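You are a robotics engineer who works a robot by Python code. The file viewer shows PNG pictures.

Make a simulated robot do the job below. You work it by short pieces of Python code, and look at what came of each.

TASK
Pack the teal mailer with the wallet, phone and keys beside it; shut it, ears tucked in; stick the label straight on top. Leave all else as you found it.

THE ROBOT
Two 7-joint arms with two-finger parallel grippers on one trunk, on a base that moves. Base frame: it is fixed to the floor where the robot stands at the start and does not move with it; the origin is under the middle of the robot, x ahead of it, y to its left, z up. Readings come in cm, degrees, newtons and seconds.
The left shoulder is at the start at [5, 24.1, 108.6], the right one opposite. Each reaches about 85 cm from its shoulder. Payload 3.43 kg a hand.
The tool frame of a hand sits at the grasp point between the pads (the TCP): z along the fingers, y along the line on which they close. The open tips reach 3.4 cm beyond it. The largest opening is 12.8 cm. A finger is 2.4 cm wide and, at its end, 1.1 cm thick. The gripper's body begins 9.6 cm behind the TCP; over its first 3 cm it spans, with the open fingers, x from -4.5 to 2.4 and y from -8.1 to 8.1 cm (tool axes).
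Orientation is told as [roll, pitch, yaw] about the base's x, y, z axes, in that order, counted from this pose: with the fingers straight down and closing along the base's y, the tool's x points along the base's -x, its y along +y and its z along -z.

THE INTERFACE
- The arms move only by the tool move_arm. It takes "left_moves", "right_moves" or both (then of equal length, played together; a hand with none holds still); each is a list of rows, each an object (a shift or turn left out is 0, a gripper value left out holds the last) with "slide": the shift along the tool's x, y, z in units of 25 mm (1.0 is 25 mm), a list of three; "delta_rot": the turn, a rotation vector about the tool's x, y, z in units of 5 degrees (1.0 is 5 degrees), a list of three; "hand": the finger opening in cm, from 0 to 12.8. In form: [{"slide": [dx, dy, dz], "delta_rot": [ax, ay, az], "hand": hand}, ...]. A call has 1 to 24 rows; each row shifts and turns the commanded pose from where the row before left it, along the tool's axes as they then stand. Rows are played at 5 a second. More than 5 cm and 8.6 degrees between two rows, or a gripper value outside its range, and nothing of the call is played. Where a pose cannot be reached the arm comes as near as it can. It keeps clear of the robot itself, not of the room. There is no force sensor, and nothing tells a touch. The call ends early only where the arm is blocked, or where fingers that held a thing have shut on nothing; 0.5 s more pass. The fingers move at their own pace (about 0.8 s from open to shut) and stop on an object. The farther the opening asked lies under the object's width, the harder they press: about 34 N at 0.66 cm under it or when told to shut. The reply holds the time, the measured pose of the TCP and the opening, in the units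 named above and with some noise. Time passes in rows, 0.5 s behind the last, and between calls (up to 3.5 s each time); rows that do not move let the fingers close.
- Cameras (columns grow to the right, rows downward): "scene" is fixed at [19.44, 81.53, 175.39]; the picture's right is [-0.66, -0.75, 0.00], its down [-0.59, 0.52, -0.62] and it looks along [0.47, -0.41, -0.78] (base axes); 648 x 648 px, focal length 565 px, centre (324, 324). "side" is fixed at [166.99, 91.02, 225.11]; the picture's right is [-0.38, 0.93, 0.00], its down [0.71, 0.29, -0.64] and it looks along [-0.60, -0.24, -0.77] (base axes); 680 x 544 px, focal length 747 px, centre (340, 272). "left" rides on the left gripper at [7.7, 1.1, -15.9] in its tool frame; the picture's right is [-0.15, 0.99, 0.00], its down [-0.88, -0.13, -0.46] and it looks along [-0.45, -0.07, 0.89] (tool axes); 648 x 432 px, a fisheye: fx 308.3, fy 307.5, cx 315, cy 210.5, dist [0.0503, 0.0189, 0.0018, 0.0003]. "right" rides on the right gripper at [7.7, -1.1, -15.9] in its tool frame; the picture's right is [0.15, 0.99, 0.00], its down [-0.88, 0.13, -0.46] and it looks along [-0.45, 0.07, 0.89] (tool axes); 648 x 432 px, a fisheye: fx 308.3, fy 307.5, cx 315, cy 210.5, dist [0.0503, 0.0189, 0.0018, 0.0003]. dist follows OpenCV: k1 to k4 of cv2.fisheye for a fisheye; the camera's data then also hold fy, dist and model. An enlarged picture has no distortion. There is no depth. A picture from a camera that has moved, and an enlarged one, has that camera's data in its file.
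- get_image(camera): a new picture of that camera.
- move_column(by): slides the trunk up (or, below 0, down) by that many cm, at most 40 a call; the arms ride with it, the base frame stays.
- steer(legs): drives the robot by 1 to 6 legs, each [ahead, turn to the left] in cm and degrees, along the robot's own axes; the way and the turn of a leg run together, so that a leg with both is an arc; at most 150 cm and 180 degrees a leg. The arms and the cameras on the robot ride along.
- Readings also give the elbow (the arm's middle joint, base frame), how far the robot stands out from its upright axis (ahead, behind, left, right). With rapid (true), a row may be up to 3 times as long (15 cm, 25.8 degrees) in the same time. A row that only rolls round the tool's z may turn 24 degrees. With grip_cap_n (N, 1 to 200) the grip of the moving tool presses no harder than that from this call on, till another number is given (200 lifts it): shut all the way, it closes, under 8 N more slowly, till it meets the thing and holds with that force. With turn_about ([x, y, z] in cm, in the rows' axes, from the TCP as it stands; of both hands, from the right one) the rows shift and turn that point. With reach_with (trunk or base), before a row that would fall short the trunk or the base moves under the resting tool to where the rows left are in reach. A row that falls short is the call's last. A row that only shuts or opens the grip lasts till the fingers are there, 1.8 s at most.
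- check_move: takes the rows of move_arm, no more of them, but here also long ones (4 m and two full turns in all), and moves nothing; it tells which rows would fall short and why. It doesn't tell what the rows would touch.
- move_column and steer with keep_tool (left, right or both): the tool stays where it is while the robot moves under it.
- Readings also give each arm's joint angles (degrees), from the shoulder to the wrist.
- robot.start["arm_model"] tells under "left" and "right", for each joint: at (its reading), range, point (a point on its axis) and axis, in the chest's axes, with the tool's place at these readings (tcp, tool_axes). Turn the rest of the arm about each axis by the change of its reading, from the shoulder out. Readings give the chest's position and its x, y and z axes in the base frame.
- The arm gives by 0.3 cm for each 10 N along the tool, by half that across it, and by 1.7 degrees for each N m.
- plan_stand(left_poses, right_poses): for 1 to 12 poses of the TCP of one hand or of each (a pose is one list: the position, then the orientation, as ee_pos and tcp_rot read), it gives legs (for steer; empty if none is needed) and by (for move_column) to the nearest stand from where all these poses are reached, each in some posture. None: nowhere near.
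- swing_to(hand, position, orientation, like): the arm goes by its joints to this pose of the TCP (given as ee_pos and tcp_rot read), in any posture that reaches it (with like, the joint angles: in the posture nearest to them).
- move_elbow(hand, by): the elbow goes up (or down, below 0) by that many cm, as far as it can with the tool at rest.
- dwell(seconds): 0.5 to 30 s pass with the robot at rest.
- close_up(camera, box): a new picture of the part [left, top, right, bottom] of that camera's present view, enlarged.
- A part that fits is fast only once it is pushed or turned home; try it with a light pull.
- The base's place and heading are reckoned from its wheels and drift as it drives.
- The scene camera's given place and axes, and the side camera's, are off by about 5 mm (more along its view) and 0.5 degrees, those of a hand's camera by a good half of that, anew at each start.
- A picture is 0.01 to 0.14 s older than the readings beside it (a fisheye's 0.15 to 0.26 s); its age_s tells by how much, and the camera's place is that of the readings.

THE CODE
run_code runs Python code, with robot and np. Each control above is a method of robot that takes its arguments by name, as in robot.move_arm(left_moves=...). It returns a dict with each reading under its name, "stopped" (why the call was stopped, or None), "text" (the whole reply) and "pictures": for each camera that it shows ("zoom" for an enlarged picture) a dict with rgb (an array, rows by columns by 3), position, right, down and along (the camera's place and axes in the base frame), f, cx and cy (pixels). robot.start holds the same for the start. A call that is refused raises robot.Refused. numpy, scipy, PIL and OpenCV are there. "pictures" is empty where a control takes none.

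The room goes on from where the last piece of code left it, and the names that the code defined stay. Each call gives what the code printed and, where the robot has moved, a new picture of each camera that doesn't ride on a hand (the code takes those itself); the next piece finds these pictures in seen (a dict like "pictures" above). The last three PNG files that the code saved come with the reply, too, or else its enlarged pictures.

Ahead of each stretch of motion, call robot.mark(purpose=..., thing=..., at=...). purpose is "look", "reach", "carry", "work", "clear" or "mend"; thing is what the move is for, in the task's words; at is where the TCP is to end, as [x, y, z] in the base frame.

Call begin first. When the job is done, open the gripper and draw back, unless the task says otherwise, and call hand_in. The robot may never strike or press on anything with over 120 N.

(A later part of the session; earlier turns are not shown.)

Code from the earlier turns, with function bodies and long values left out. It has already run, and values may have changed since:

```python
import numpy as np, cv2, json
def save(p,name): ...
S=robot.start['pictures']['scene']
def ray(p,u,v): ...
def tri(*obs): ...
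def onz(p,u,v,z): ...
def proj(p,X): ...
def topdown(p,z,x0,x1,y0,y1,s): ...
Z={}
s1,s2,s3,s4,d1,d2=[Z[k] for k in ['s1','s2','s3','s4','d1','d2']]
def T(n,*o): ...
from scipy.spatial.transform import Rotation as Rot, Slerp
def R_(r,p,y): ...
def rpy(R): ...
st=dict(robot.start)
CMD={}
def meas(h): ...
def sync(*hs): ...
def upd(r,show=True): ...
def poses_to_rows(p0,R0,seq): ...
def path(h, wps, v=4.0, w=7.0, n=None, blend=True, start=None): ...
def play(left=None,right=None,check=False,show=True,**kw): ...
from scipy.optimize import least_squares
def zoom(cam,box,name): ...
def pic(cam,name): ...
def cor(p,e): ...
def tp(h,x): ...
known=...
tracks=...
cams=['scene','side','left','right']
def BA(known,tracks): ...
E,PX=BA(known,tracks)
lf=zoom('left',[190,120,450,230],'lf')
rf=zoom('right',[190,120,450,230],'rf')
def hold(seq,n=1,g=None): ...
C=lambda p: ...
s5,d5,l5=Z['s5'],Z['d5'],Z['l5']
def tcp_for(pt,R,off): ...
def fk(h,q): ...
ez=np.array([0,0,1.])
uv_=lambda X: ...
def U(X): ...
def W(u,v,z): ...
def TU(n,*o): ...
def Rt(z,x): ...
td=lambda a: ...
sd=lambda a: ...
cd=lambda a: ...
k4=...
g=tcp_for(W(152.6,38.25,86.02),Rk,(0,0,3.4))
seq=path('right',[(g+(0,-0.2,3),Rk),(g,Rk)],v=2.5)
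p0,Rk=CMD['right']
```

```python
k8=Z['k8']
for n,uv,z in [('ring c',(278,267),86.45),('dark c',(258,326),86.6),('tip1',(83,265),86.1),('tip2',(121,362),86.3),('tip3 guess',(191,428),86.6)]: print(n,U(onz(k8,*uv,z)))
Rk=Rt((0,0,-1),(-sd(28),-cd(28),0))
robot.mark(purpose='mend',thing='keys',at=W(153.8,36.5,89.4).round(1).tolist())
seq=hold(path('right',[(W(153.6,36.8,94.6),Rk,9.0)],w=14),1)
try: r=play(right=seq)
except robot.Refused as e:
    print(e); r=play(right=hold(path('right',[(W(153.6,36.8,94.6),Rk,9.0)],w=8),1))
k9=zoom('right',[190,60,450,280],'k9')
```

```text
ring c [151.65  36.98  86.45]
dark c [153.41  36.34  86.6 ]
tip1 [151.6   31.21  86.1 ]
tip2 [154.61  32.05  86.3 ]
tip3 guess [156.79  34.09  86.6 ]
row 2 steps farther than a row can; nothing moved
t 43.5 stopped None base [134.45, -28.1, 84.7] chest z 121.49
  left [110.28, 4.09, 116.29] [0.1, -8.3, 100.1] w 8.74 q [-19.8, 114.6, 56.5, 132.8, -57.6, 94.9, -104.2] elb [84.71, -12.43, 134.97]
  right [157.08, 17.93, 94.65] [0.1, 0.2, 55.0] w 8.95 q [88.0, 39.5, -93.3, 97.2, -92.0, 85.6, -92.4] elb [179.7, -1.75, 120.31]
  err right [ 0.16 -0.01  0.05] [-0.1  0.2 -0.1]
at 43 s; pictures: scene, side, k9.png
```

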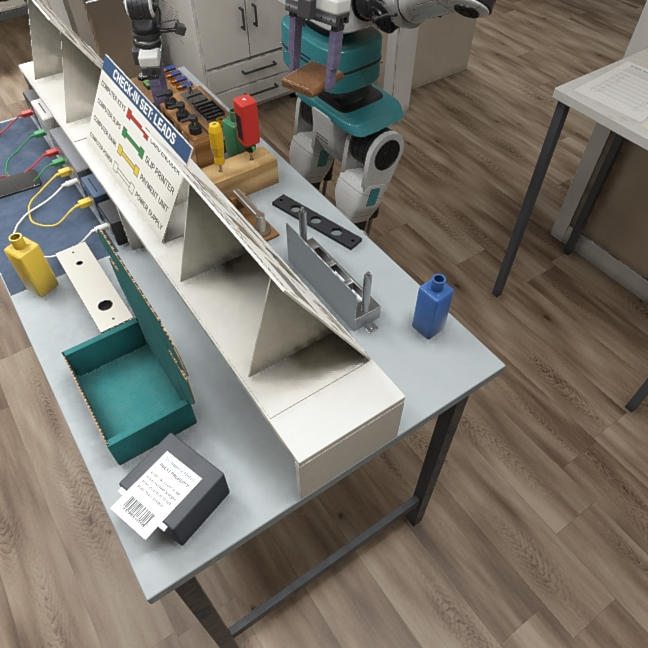

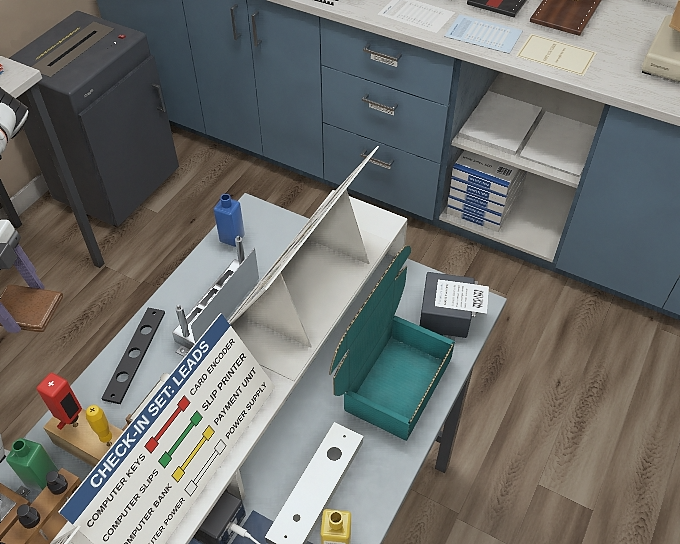

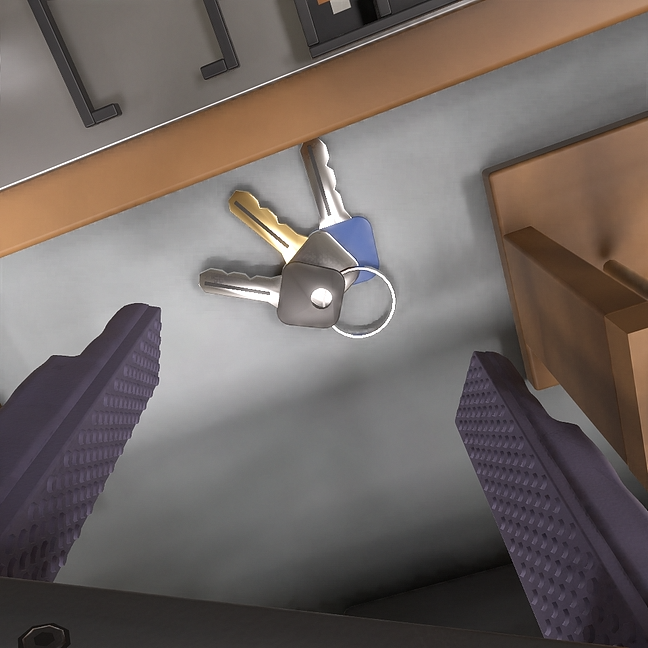

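```python
a=onz(k9,199,279,86.55);b=onz(k9,396,306,86.45); d=U(a)-U(b); print(U(a),U(b),np.linalg.norm(d),np.degrees(np.arctan2(d[1],d[0])))
for x in (-1.2,1.2):
    for y in (-4.48,4.48): print(x,y,proj(k9,tp('right',(x,y,3.4))).round(1))
TU('ringc',(k8,278,267),(k9,362,302)); TU('tip2',(k8,121,362),(k9,231,196)); TU('bluecorner',(k8,184,231),(k9,367,218))
ang=-np.degrees(np.arctan2(d[1],d[0])); Rk=Rt((0,0,-1),(-sd(ang),-cd(ang),0))
sync('right')
g=(a+b)/2+Rk[:,0]*0.15-Rk[:,1]*0.1; g[2]=89.38
robot.mark(purpose='reach',thing='keys',at=g.round(1).tolist())
r=play(right=hold(path('right',[(g,Rk)],v=2.2),1))
r=play(right=[(*CMD['right'],6.2)],grip_cap_n=7.9)
zoom('right',[210,80,430,280],'k10')
```

```text
[156.8   33.9   86.55] [150.48  37.22  86.45] 7.139663857633654 -27.71368483294342
-1.2 -4.48 [157.5 389.5]
-1.2 4.48 [441.2 428.1]
1.2 -4.48 [161.4 315. ]
1.2 4.48 [460.  357.8]
ringc [151.7   36.91  85.91] 0.12
tip2 [154.87  31.83  85.48] 0.07
bluecorner [150.63  34.14  85.67] 0.12
t 44.5 stopped None base [134.45, -28.1, 84.7] chest z 121.84
  left [110.28, 4.06, 116.26] [0.0, -8.1, 99.9] w 8.74 q [-20.2, 114.4, 56.2, 133.3, -58.1, 94.4, -104.0] elb [84.06, -12.47, 134.78]
  right [156.56, 16.43, 89.4] [0.1, -0.3, 55.3] w 8.94 q [83.0, 39.5, -96.9, 99.0, -97.5, 79.7, -89.9] elb [179.44, -1.8, 118.78]
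  err right [-0.25 -0.1   0.02] [ 0.3 -0.1 -0. ]
t 46.5 stopped None base [134.44, -28.09, 84.7] chest z 121.82
  left [110.27, 4.06, 116.29] [0.0, -8.3, 99.9] w 8.74 q [-20.1, 114.4, 56.2, 133.3, -58.1, 94.5, -104.0] elb [84.06, -12.47, 134.78]
  right [156.55, 16.45, 89.39] [0.1, -0.2, 55.3] w 6.92 q [83.0, 39.5, -96.9, 99.0, -97.4, 79.7, -89.9] elb [179.44, -1.8, 118.78]
  err right [-0.26 -0.08  0.01] [ 0.2 -0.  -0. ]
at 47 s; pictures: scene, side, k10.png
```

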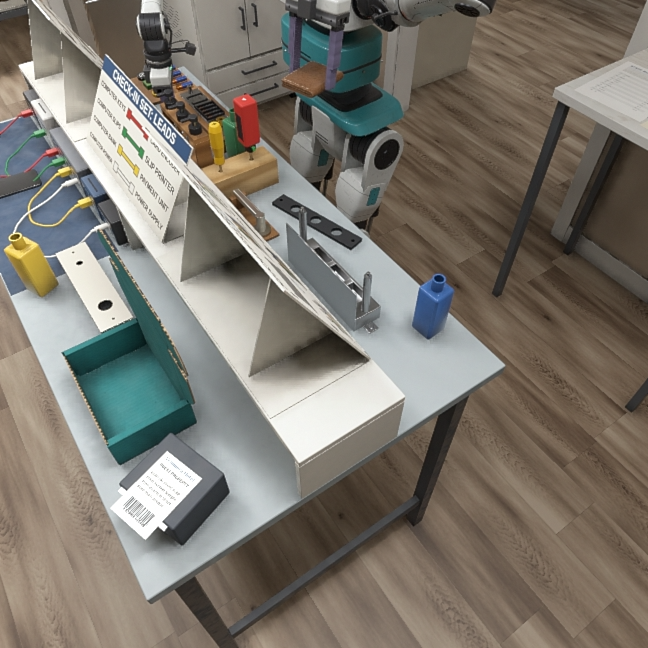

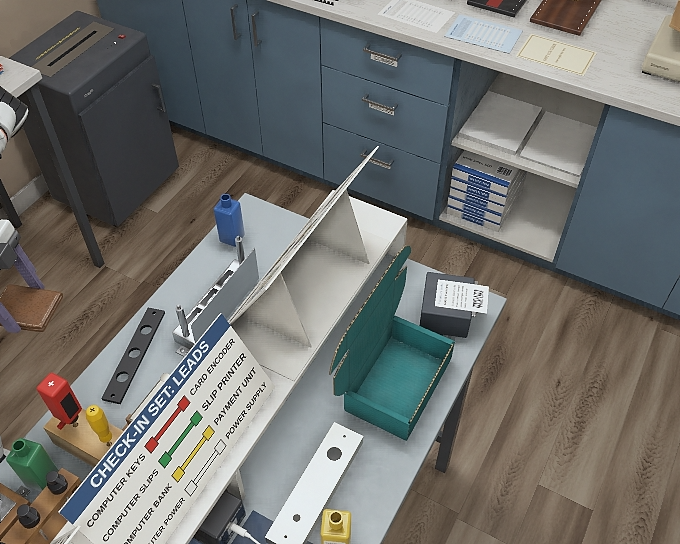

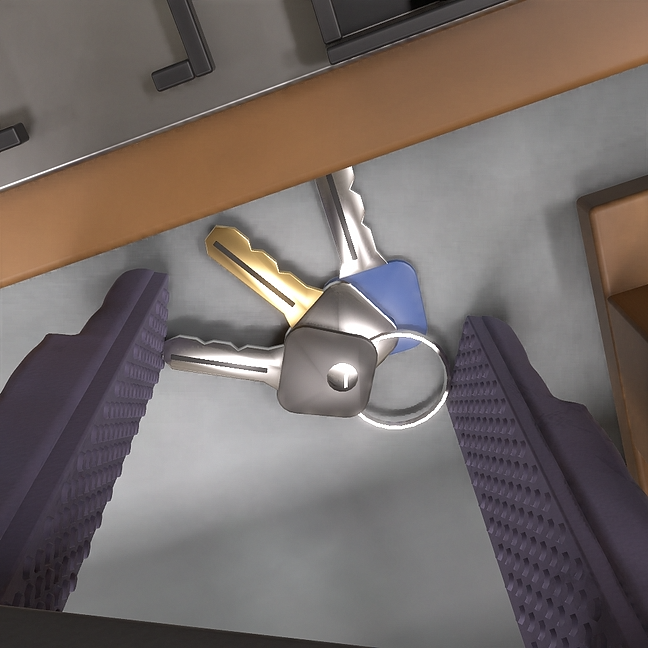

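```python
robot.mark(purpose='carry',thing='keys',at=[80,72,91])
p0,Rk=CMD['right']
r=play(right=path('right',[(p0+W(0,0.8,0.8),Rk),(p0+W(0.2,1.0,7),Rk)],v=2))
zoom('right',[210,80,430,280],'k11')
```

```text
t 48.0 stopped None base [134.45, -28.1, 84.7] chest z 121.82
  left [110.28, 4.08, 116.29] [0.0, -8.3, 99.9] w 8.74 q [-20.1, 114.4, 56.2, 133.3, -58.1, 94.5, -104.0] elb [84.06, -12.47, 134.78]
  right [157.07, 17.39, 96.33] [0.1, -0.2, 55.3] w 6.92 q [89.3, 40.2, -92.6, 98.9, -91.2, 87.1, -91.7] elb [179.88, -1.95, 121.41]
  err right [-0.06 -0.11 -0.05] [ 0.2 -0.  -0. ]
at 48 s; pictures: scene, side, k11.png
```

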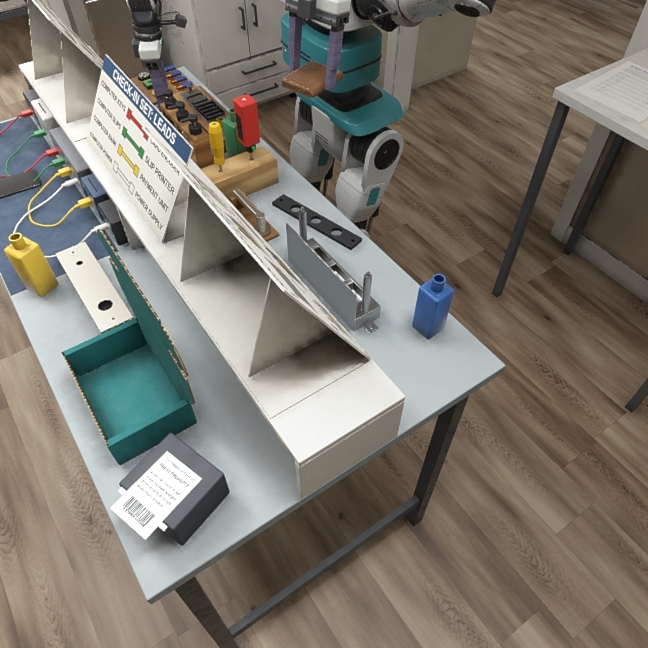

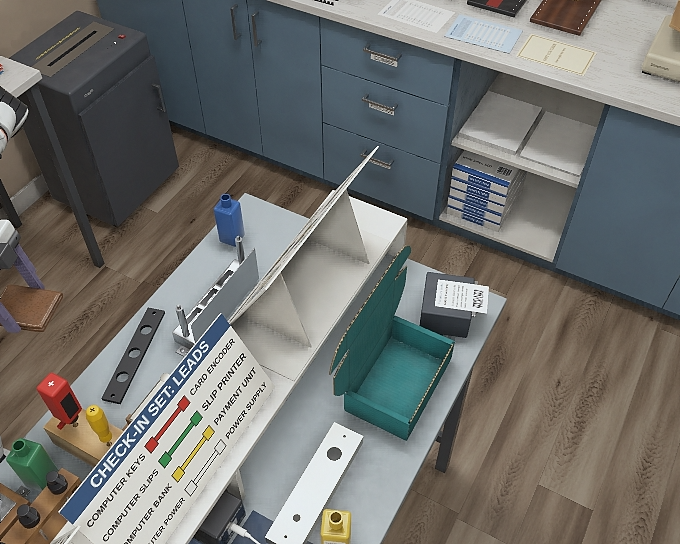

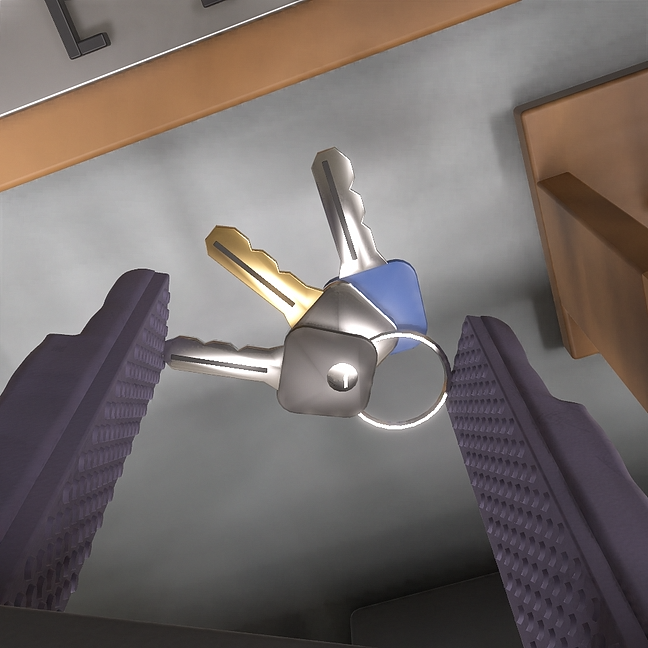

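```python
def RB(x,y,z,r=0,p=0,yw=0):
    bx,by,hd=st['robot x, y, heading']
    return np.array([bx+x*cd(hd)-y*sd(hd),by+x*sd(hd)+y*cd(hd),z]),R_(r,p,hd+yw)
p0,Rk=CMD['right']
seq=path('right',[(p0+W(0,-2,9),R_(0,-10,66)),RB(42,-10,115,0,-28,0)],v=3.5,w=6)
r=play(right=seq,check=True)
if 'every row' in r['text']:
    r=play(right=seq); print(st['stands out'])
    zoom('right',[210,80,430,280],'k12'); pic('right','a')
```

```text
every row is in reach
t 50.1 stopped None base [134.45, -28.09, 84.7] chest z 121.64
  left [110.28, 4.08, 116.29] [0.0, -8.3, 99.9] w 8.74 q [-19.9, 114.6, 56.5, 132.8, -57.6, 94.9, -104.2] elb [84.24, -12.41, 134.83]
  right [147.97, 12.95, 115.03] [-0.4, -28.0, 84.6] w 6.92 q [111.7, 32.5, -82.5, 121.8, -92.3, 96.8, -90.9] elb [176.35, -1.55, 131.77]
  err right [-0.32  0.15  0.03] [-0.  -0.4 -0.3]
[44.7, 28.0, 58.3, 45.1]
at 50 s; pictures: scene, side, k12.png, a.png
```

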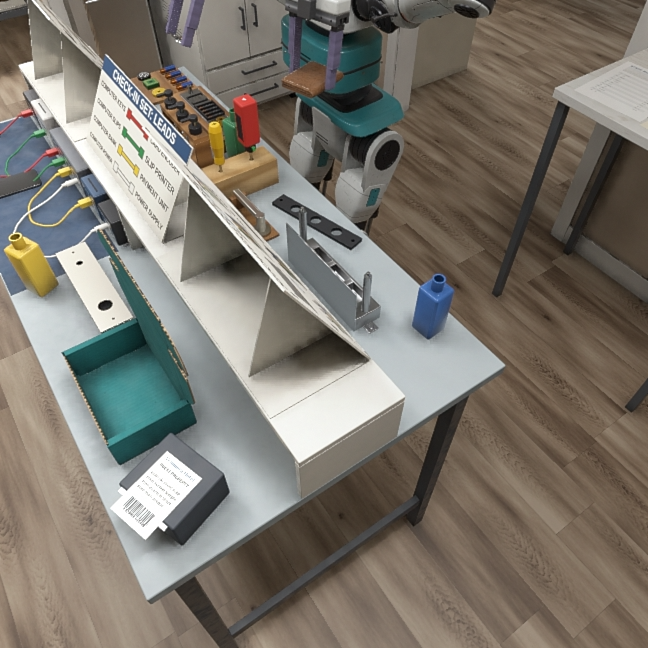

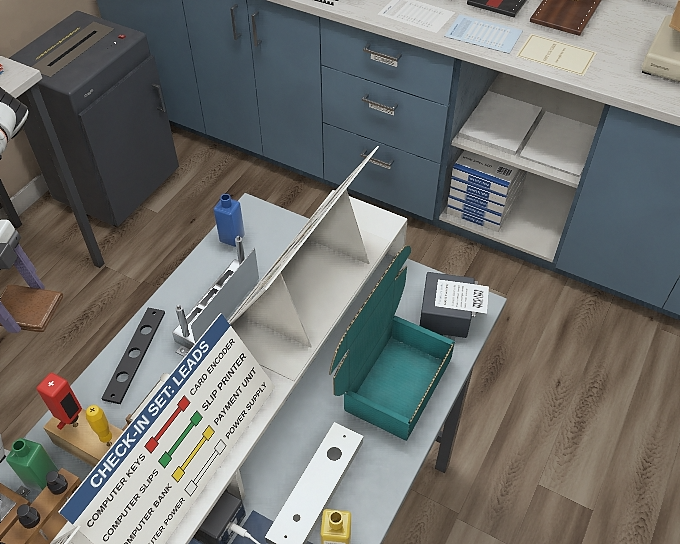

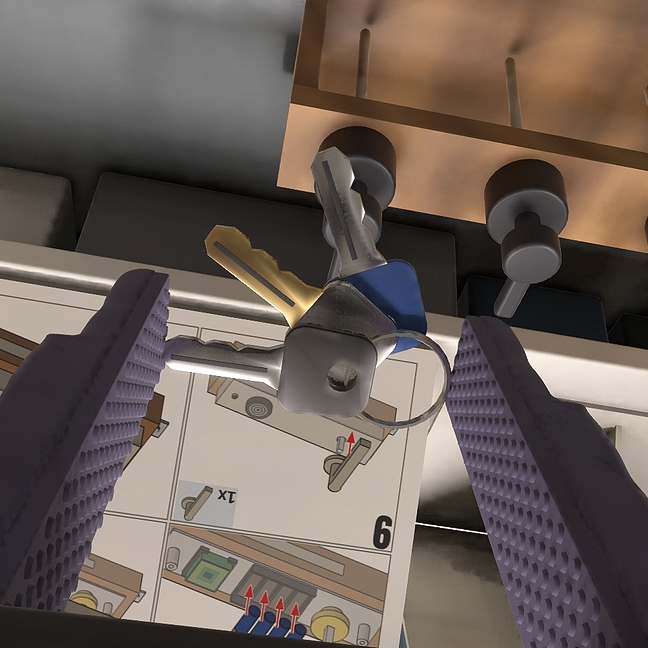

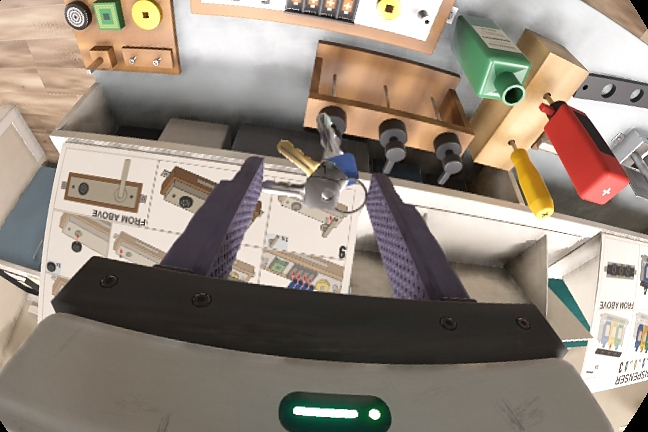

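```python
ra=Z['a']
f1=zoom('right',[0,40,110,340],'f1')
for uv in [(0,105),(20,105),(42,165),(0,240),(0,265),(38,300)]: print(uv,U(onz(ra,*uv,0)))
```

```text
(0, 105) [356.68 125.64   0.  ]
(20, 105) [335.09 124.9    0.  ]
(42, 165) [353.62 187.28   0.  ]
(0, 240) [602.7  402.21   0.  ]
(0, 265) [764.41 572.96  -0.  ]
(38, 300) [890.3  889.13   0.  ]
at 50 s; pictures: f1.png
```

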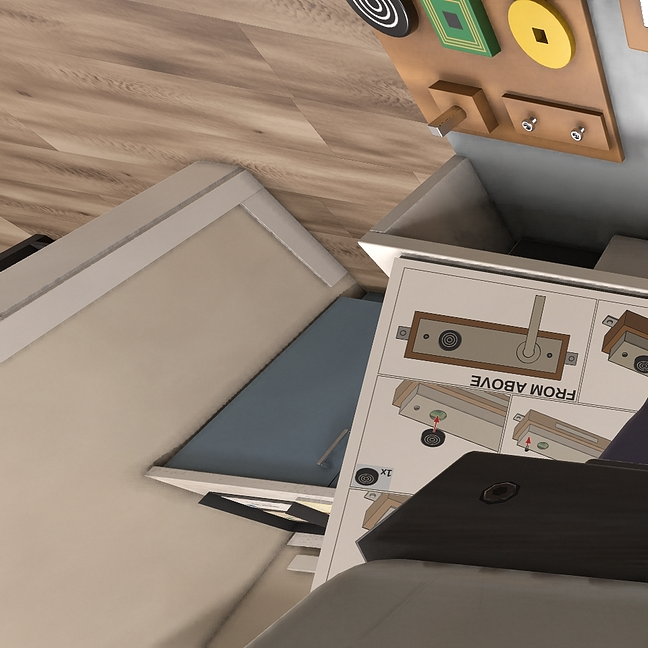

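```python
robot.mark(purpose='carry',thing='wallet and keys',at=[84,71,90])
r=upd(robot.steer(legs=[[0,-91.7],[56,0],[81.7,90],[45,0],[78.5,90],[60,0]])); sync()
print(uv_(np.array(st['robot x, y, heading'][:2])),st['robot x, y, heading'][2]+6.95)
zoom('right',[210,80,430,280],'k13'); pic('right','r3'); pic('left','l10')
```

```text
t 70.7 stopped None base [149.11, 114.81, 172.7] chest z 121.47
  left [116.01, 91.33, 116.29] [0.0, -8.3, -172.1] w 8.74 q [-19.7, 114.7, 56.3, 132.8, -57.6, 94.8, -104.2] elb [131.54, 64.65, 134.91]
  right [108.39, 129.14, 114.88] [-0.2, -28.2, 172.9] w 6.92 q [111.5, 32.9, -82.4, 122.5, -92.7, 96.5, -91.1] elb [124.02, 157.35, 131.65]
(134.1, 132.0) 179.64999999999998
at 71 s; pictures: scene, side, k13.png, r3.png, l10.png
```

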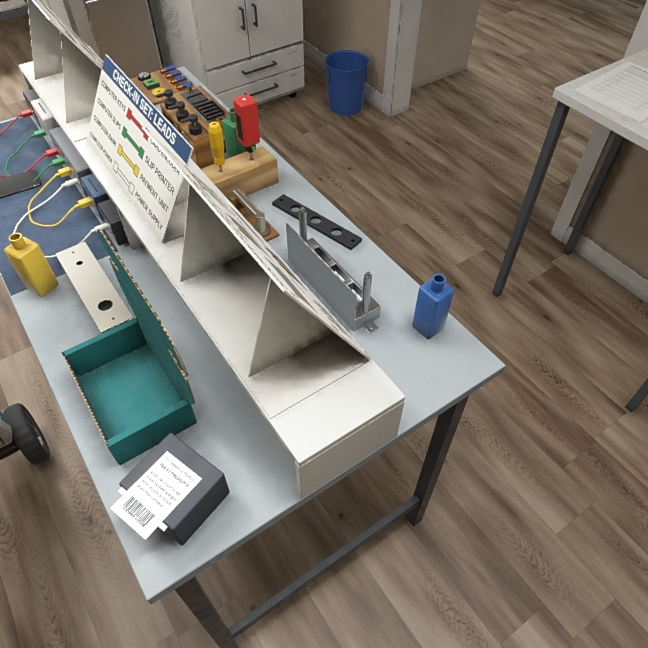

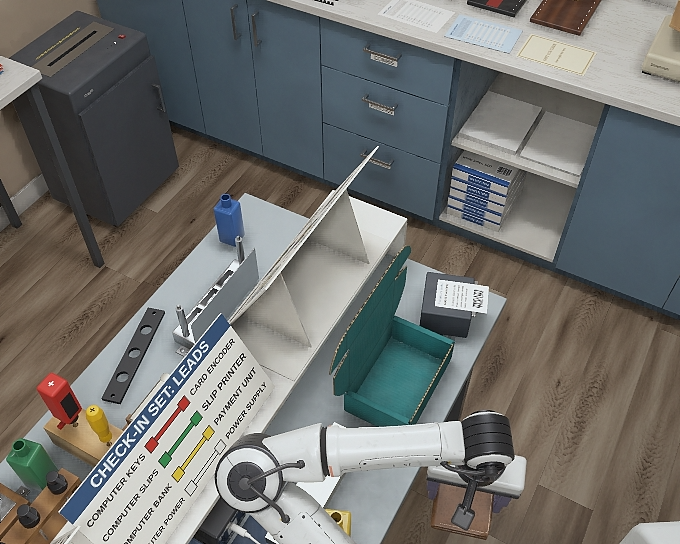

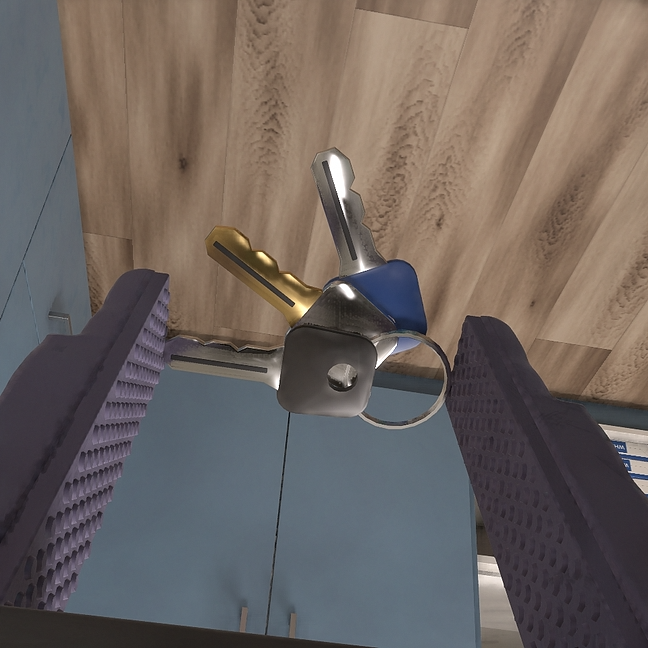

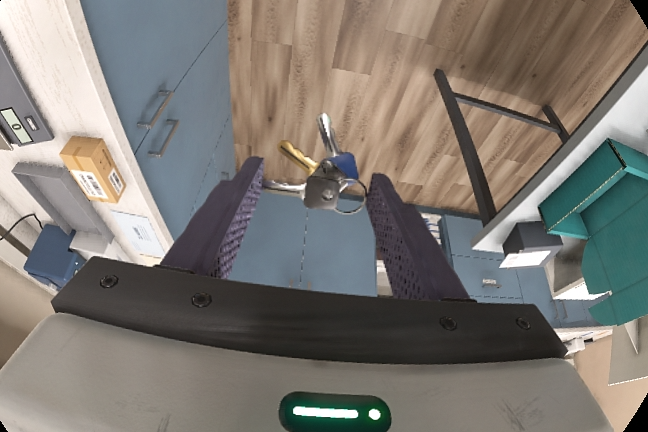

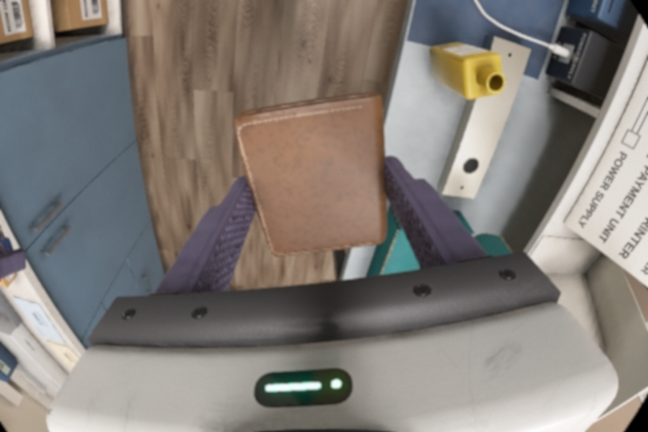

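```python
r3,l10=Z['r3'],Z['l10']
for n,p,uv,z,true in [('tabL',r3,(473,247),85.9,PX['tabL']),('box far top',r3,(624,170),93.3,PX['b2']),('box near top',r3,(549,231),93.3,PX['b1']),('hole',l10,(471,166),87.5,onz(C(S),105,305,87.5)),('yellow',l10,(496,82),100.4,onz(C(S),15.5,237.5,100.4))]:
    print(n,U(onz(p,*uv,z)),U(true))
print('wheel',U(onz(C(S),26,434,9)))
m1=zoom('right',[520,130,648,330],'m1')
m2=zoom('right',[585,125,645,185],'m2')
```

```text
tabL [42.52 93.5  85.9 ] [41.31 92.75 86.11]
box far top [85.25 87.44 93.3 ] [85.9  88.14 93.42]
box near top [64.44 88.34 93.3 ] [63.49 88.14 93.31]
hole [95.39 76.15 87.5 ] [98.28 77.21 87.5 ]
yellow [111.18  85.58 100.4 ] [112.02  86.16 100.4 ]
wheel [138.2  113.64   9.  ]
at 71 s; pictures: m1.png, m2.png
```

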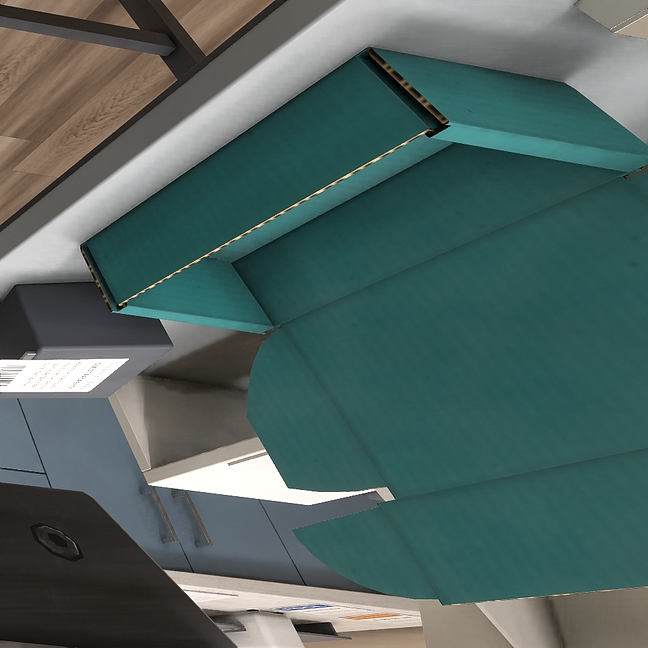

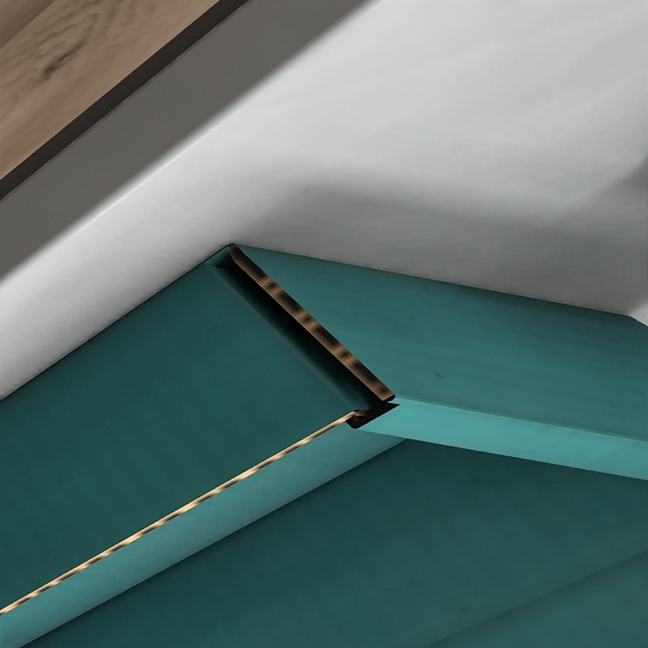

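```python
seq=path('right',[RB(32,-14,112,0,-4,0)],v=3.5,w=6)
r=play(right=seq,check=True)
if 'every row' in r['text']:
    r=play(right=seq,show=False)
    r=upd(robot.steer(legs=[[41,0],[21.5,90.3]])); sync()
    print(uv_(np.array(st['robot x, y, heading'][:2])),st['robot x, y, heading'][2]+6.95)
    pic('right','r4'); pic('left','l11')
```

```text
every row is in reach
  err right [ 0.06 -0.08 -0.12] [-0.1  0.3  0.3]
t 78.8 stopped None base [94.27, 107.68, -96.0] chest z 121.41
  left [118.33, 75.26, 116.28] [0.1, -8.3, -80.9] w 8.74 q [-19.6, 114.6, 56.3, 132.8, -57.5, 94.9, -104.3] elb [144.51, 91.58, 134.58]
  right [76.75, 77.65, 112.02] [0.0, -4.4, -95.9] w 6.92 q [108.2, 42.8, -78.2, 128.2, -68.5, 99.9, -91.7] elb [48.01, 84.65, 129.27]
(80.5, 118.3) -89.05
at 79 s; pictures: scene, side, r4.png, l11.png
```

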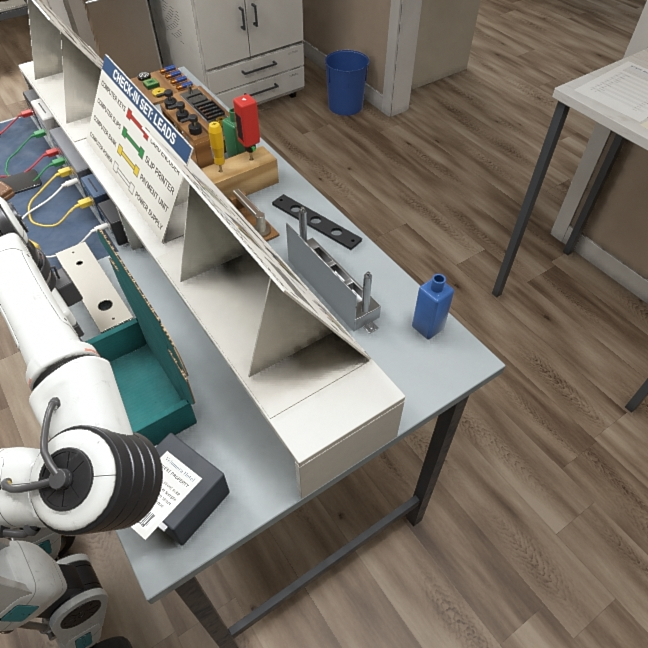

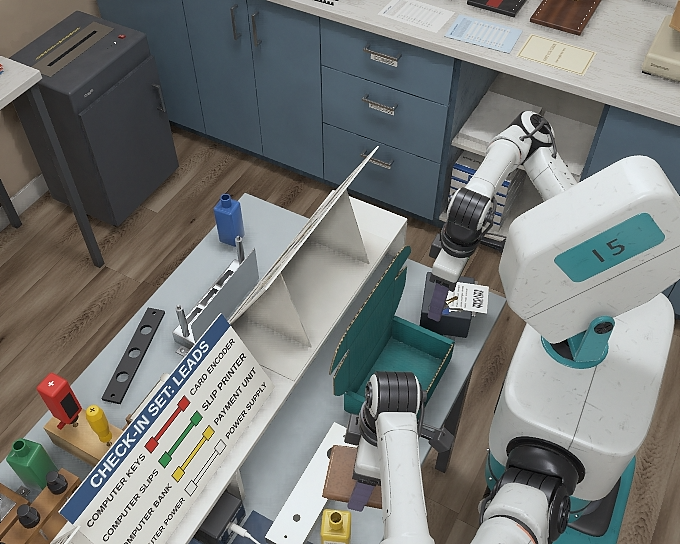

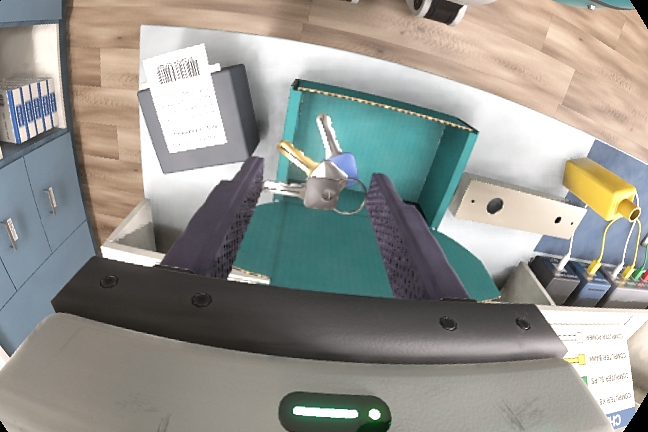

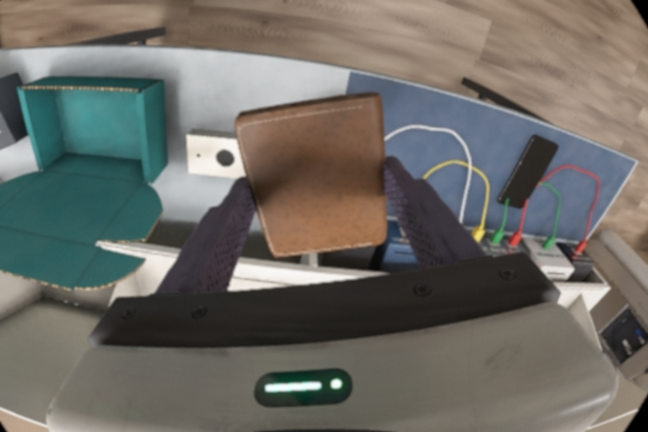

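```python
n1=zoom('right',[270,50,500,250],'n1'); n2=zoom('left',[5,50,205,250],'n2'); n3=zoom('left',[470,115,590,235],'n3')
```

```text
at 79 s; pictures: n1.png, n2.png, n3.png
```

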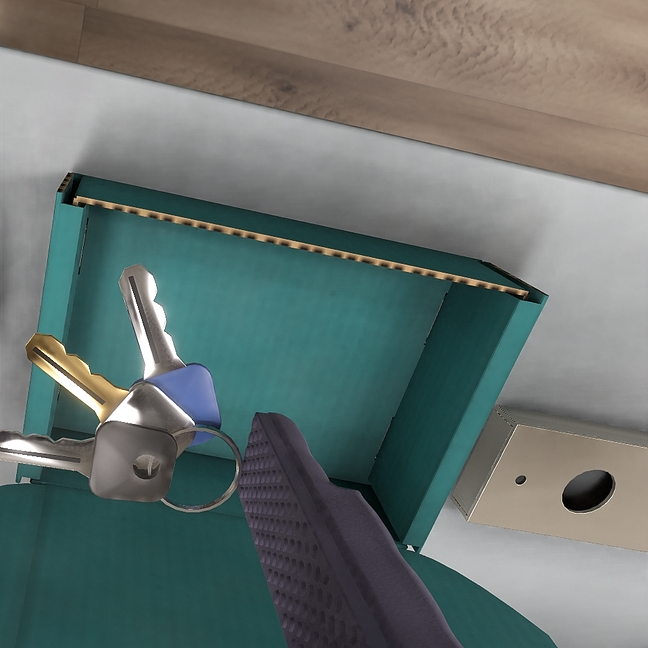

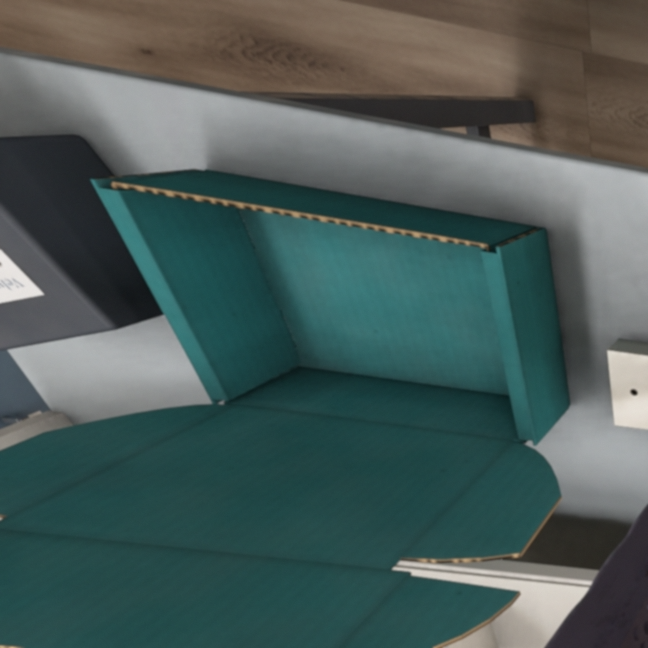

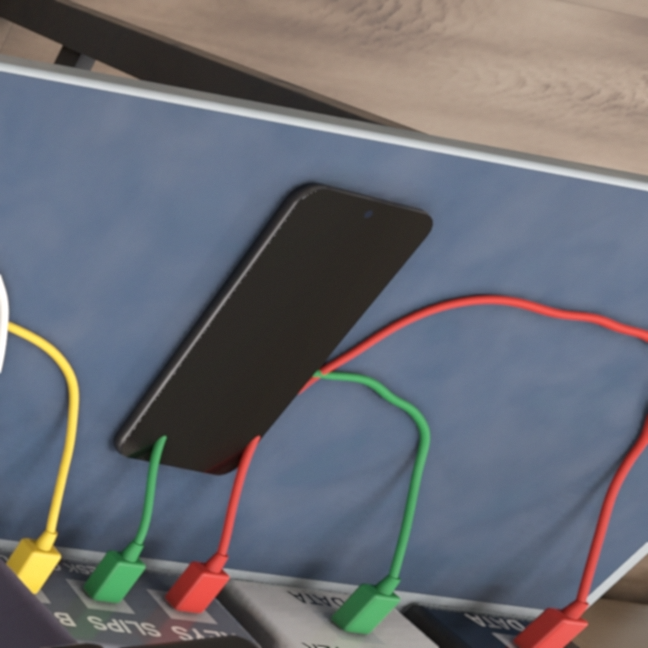

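```python
n4=zoom('right',[110,10,310,190],'n4'); n5=zoom('right',[430,140,600,320],'n5'); n6=zoom('left',[0,110,250,310],'n6')
```

```text
at 79 s; pictures: n4.png, n5.png, n6.png
```

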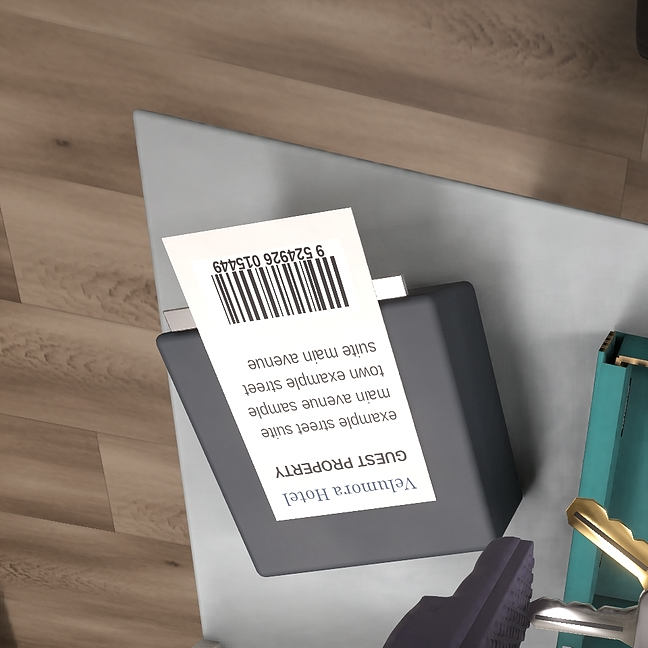

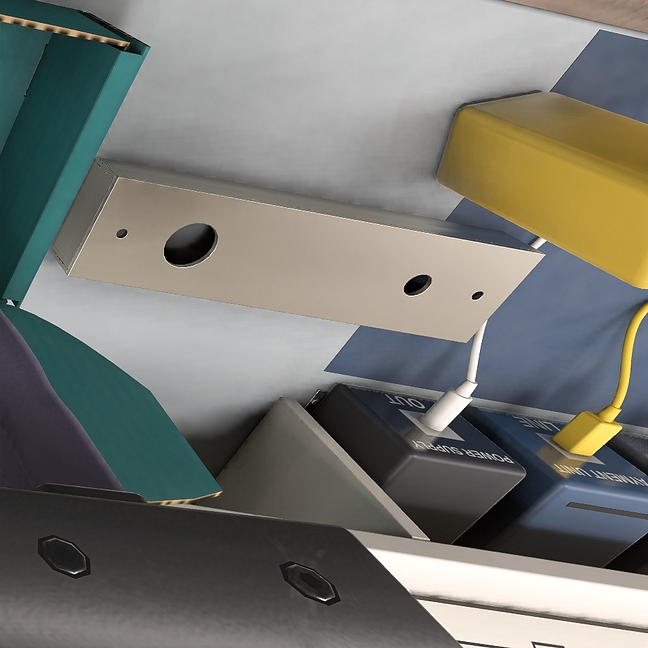

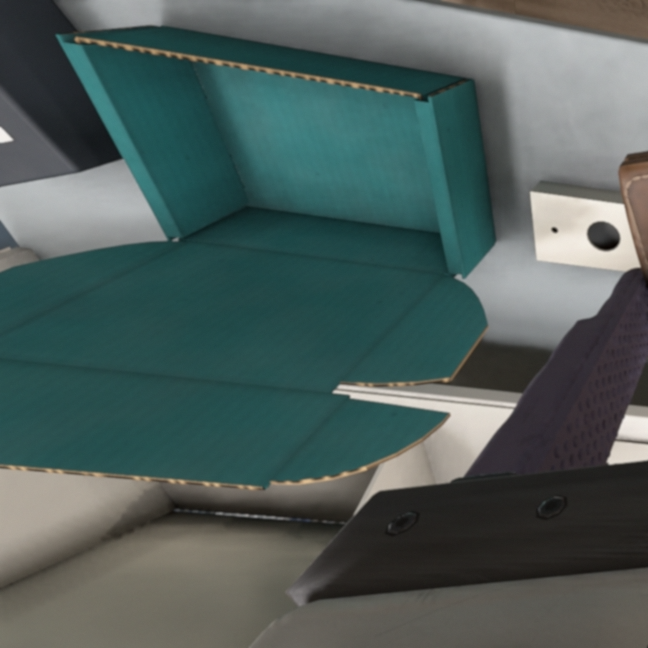

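```python
def tag(p,stand): p['stand']=stand; return p
for p in (n1,n2,n3,n4,n5,n6): tag(p,'A')
l2z=Z['l2z']; l2f=Z['l2']
tr={k:[o for o in v if o[0]['cam'] in('scene','side')] for k,v in tracks.items()}
def add(n,*o): tr.setdefault(n,[]).extend(o)
add('w1',(l2z,263,445));add('w2',(l2z,217,272));add('stitch',(l2z,386,428));add('stitch2',(s4,383,436),(l2z,373,255));add('tabR',(l2f,119,56));add('screw',(l2z,309,505))
add('lTL',(n4,436,500),(n2,45,294));add('lTR',(n4,275,520));add('lBL',(n4,351,207));add('lBR',(n4,162,238));add('tabL',(n4,134,110))
add('b1',(n1,55,192),(n2,90,179));add('b2',(n1,548,296),(n2,498,247));add('b3',(n1,69,173),(n2,207,168));add('b4',(n1,487,260),(n2,545,228),(d1,418,544))
add('hole',(n1,521,480),(n2,634,392),(s2,187.5,426),(d1,134,527),(n5,122,233.5));add('hole2',(n5,477.5,296),(s2,13,140));add('pc',(n5,546,253),(s2,0,0))
del tr['pc'],tr['plate']
add('pc2',(n5,68,276),(s2,272,419),(d1,88,464),(n2,614,426));add('pc3',(n5,118,177),(s2,133,484),(d1,219,526),(n2,607,350))
add('du1',(n5,222,492),(n2,523,554));add('du3',(n5,151,391),(n2,561,496),(d1,87,340));add('ear1',(n2,519,592),(d1,68,249))
add('b5',(n1,419,553),(n2,535,445),(d1,132,333));add('fl1',(n1,369,485),(s1,415,58));add('fl2',(n2,300,366),(n1,53,428),(d1,348,73))
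add('earroot',(n6,270,484),(d1,142,55));add('duroot',(n2,399,560),(d1,153,140))
# fingertip marks, in each picture's own nominal tool frame
def fing(p,pose,w,uvs): return [(p,uv,pose,x,s,w) for uv,(x,s) in zip(uvs,[(-1.2,-1),(-1.2,1),(1.2,-1),(1.2,1)]) if uv]
FT=fing(lf,(np.array([47.1,27.62,119.91]),R_(-.1,-41.9,0)),12.78,[(113,415),(541,350),(92,343),(540,279)])
FT+=fing(rf,(np.array([36.79,6.53,100.6]),R_(.1,0,0)),12.79,[(83,353),(526,412),(82,275),(549,340)])
FT+=fing(k9,(np.array([157.08,17.93,94.65]),R_(.1,.2,55)),8.95,[(159,384),(455,422),(160,308),(474,352)])
FT+=fing(k4,(np.array([157.1,18.22,98.21]),R_(5.4,3.9,-6.7)),6.48,[None,(457,630),(153,483),(480,528)])
FT+=fing(l5,(np.array([53.83,29.82,89.79]),R_(-.1,-12,.5)),0.07,[None,None,(219,199),(227,198)])
def odo(p,o):  # picture in odometry frame -> true frame
    Rz=Rot.from_euler('z',o[2],degrees=True).as_matrix(); c=np.array([84,72,0.]); q=dict(p)
    q['position']=Rz@(p['position']-c)+c+np.array([o[0],o[1],0])
    for k in('right','down','along'): q[k]=Rz@p[k]
    return q
def BA2(tr,stands):
    names=list(tr); X0=np.array([tri(*tr[n])[0] for n in names]); ns=len(stands)
    sig=np.array([[.5,.5,.9,.5,.5,.5]]*2+[[.25,.25,.4,.3,.3,.3]]*2)*.7
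    def res(x):
        E=dict(zip(cams,x[:24].reshape(4,6)));gp=x[24:26];O=dict(zip(stands,x[26:26+3*ns].reshape(-1,3)));X=x[26+3*ns:].reshape(-1,3);r=[x[:24]/sig.ravel(),gp/.15]
        cache={}
        def cam(p):
            if id(p) not in cache:
                q=cor(p,E[p['cam']]); cache[id(p)]=odo(q,O[p['stand']]) if 'stand' in p else q
            return cache[id(p)]
        for p,uv,K in known: r.append((proj(cam(p),K)-uv)/3.5)
        for p,uv,(pp,RR),fx,s,w in FT: r.append((proj(cor(p,E[p['cam']]),pp+RR@np.array([fx,s*(w/2+gp[0]),3.4+gp[1]]))-uv)/2)
        for n,Xi in zip(names,X):
            for p,u,v in tr[n]: r.append((proj(cam(p),Xi)-(u,v))/1.5)
        return np.concatenate(r)
    s=least_squares(res,np.r_[np.zeros(26+3*ns),X0.ravel()],loss='soft_l1')
    print('rms',np.sqrt(np.mean(s.fun[26:]**2)).round(2),'max',np.abs(s.fun[26:]).max().round(1),'gap',s.x[24:26].round(2))
    return dict(zip(cams,s.x[:24].reshape(4,6))),dict(zip(stands,s.x[26:26+3*ns].reshape(-1,3))),dict(zip(names,s.x[26+3*ns:].reshape(-1,3)))
E,O,PX=BA2(tr,['A'])
for k in E: print(k,E[k].round(2))
print(O)
def toodo(X,o): 
    Rz=Rot.from_euler('z',o[2],degrees=True).as_matrix(); c=np.array([84,72,0.]); return Rz.T@(X-c-np.array([o[0],o[1],0]))+c
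for k in PX: print(k,U(PX[k]),U(toodo(PX[k],O['A'])))
for uv in [(312,184),(437,213),(228,478),(118,447)]: print('phone',U(onz(C(n3),*uv,86.8)))
```

```text
rms 0.72 max 2.7 gap [ 0.1  -0.02]
scene [-0.12 -0.19 -0.12  0.33  0.03 -0.06]
side [ 0.1  -0.   -0.44 -0.24  0.09  0.16]
left [ 0.04  0.01 -0.07  0.04 -0.31 -0.25]
right [-0.03  0.16  0.63  0.21 -0.32  0.1 ]
{'A': array([ 0.23178854, -0.74060828,  1.85499128])}
lTL [57.07 80.68 93.36] [56.75 81.97 93.36]
lTR [49.81 78.28 93.41] [49.42 79.8  93.41]
lBL [53.41 91.54 93.31] [53.44 92.94 93.31]
lBR [46.16 89.08 93.26] [46.12 90.72 93.26]
w1 [56.73 32.23 87.4 ] [54.85 33.55 87.4 ]
w2 [46.   30.9  87.38] [44.07 32.57 87.38]
stitch [55.52 39.76 87.56] [53.88 41.11 87.56]
screw [63.24 34.79 86.2 ] [61.43 35.9  86.2 ]
tabL [41.46 92.94 85.97] [41.55 94.72 85.97]
tabR [41.17 18.9  85.52] [38.86 20.73 85.52]
risR [41.15 45.99 99.1 ] [39.71 47.81 99.1 ]
b1 [63.41 88.26 93.03] [63.34 89.33 93.03]
b2 [86.01 88.23 93.03] [85.93 88.57 93.03]
b3 [63.47 88.23 85.98] [63.4  89.31 85.98]
du1 [ 90.49  73.81 105.2 ] [ 89.94  74.01 105.2 ]
du2 [ 58.98  73.77 105.11] [ 58.44  75.   105.11]
bottle [ 56.6   25.3  100.34] [ 54.49  26.63 100.34]
stitch2 [45.37 38.49 87.5 ] [43.69 40.18 87.5 ]
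b4 [86.03 88.29 86.36] [85.94 88.64 86.36]
hole [92.46 77.24 88.63] [92.02 77.38 88.63]
hole2 [115.33  77.55  88.84] [114.88  76.95  88.84]
pc2 [90.68 73.87 88.6 ] [90.12 74.07 88.6 ]
pc3 [90.58 80.53 88.61] [90.24 80.74 88.61]
du3 [90.51 73.87 99.11] [89.95 74.08 99.11]
ear1 [ 91.78  73.75 108.12] [ 91.22  73.92 108.12]
b5 [86.07 73.63 92.95] [85.51 73.99 92.95]
fl1 [84.82 74.13 86.47] [84.27 74.52 86.47]
fl2 [64.72 74.16 86.7 ] [64.19 75.2  86.7 ]
earroot [ 85.69  73.75 114.05] [ 85.13  74.12 114.05]
duroot [ 84.65  73.83 106.74] [ 84.09  74.23 106.74]
phone [147.65  88.87  86.8 ]
phone [154.24  88.37  86.8 ]
phone [153.23  73.32  86.8 ]
phone [146.21  74.46  86.8 ]
at 79 s; pictures: none, as the robot has not moved
```

```python
def setbox(fr,fl):
    global BO,BX,BY,BH
    BO=(np.array(fr)+np.array(fl))/2;BO[2]=0;BY=np.array(fl)-np.array(fr);BY[2]=0;BY/=np.linalg.norm(BY);BX=np.cross(BY,ez);BH=np.degrees(np.arctan2(BX[1],BX[0]))
setbox(toodo(PX['b1'],O['A']),toodo(PX['b2'],O['A']))
B=lambda x,y,z:BO+x*BX+y*BY+z*ez
def Bi(X): d=np.array(X,float)-BO; return np.array([d@BX,d@BY,d[2]]).round(2)
RBx=lambda r,p,y:R_(r,p,y+BH)
print(BO,BH,Bi(meas('left')[0]),Bi(meas('right')[0]))
pg=np.array([55.95,30.96,89.82]);Rg=R_(.2,-7.7,62.8)
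wc=np.mean([onz(C(Z['l7b']),*uv,87.6) for uv in [(143,248),(451,198),(456,503),(230,531)]],0); woff=Rg.T@(wc-pg); print(wc,woff)
Rp=RBx(0,-7.7,0); g=tcp_for(B(7.2,0,0),Rp,woff); g[2]=90.5; print(Bi(g))
sl=path('left',[(g+(0,0,0)+BY*9-BX*2+ez*17,RBx(0,-7.7,3)),(g+ez*9,Rp),(g+ez*2,Rp)],v=3.8)
sl+=path('left',[(g,Rp)],v=1.5,start=sl[-1][:2])
sr=path('right',[(B(1,-23,110),RBx(0,-4,0))])
r=play(left=sl,right=sr,check=True)
if 'every row' in r['text']:
    robot.mark(purpose='carry',thing='wallet',at=g.round(1).tolist())
    r=play(left=sl,right=sr)
    pic('left','a'); zoom('right',[330,60,560,260],'b')
```

```text
[84.84619404 79.26976856  0.        ] -98.88177338029868 [ -1.21  33.7  116.28] [  2.85  -7.75 112.02]
[55.8175 31.2925 87.6   ] [0.0644043  0.26204173 2.23241992]
[ 6.96 -0.26 90.5 ]
left hand would fall short: row 6, 7, 8, 9, 10, 11, 12, 14 (row 6: joint 2 at its end (1 is at the shoulder); short by 0.6 cm and 1.0 degrees; the last pose is in reach with the trunk moved by -20.0 cm; with reach_with the robot looks for a place from which the rows are in reach)
at 79 s; pictures: scene, side
```

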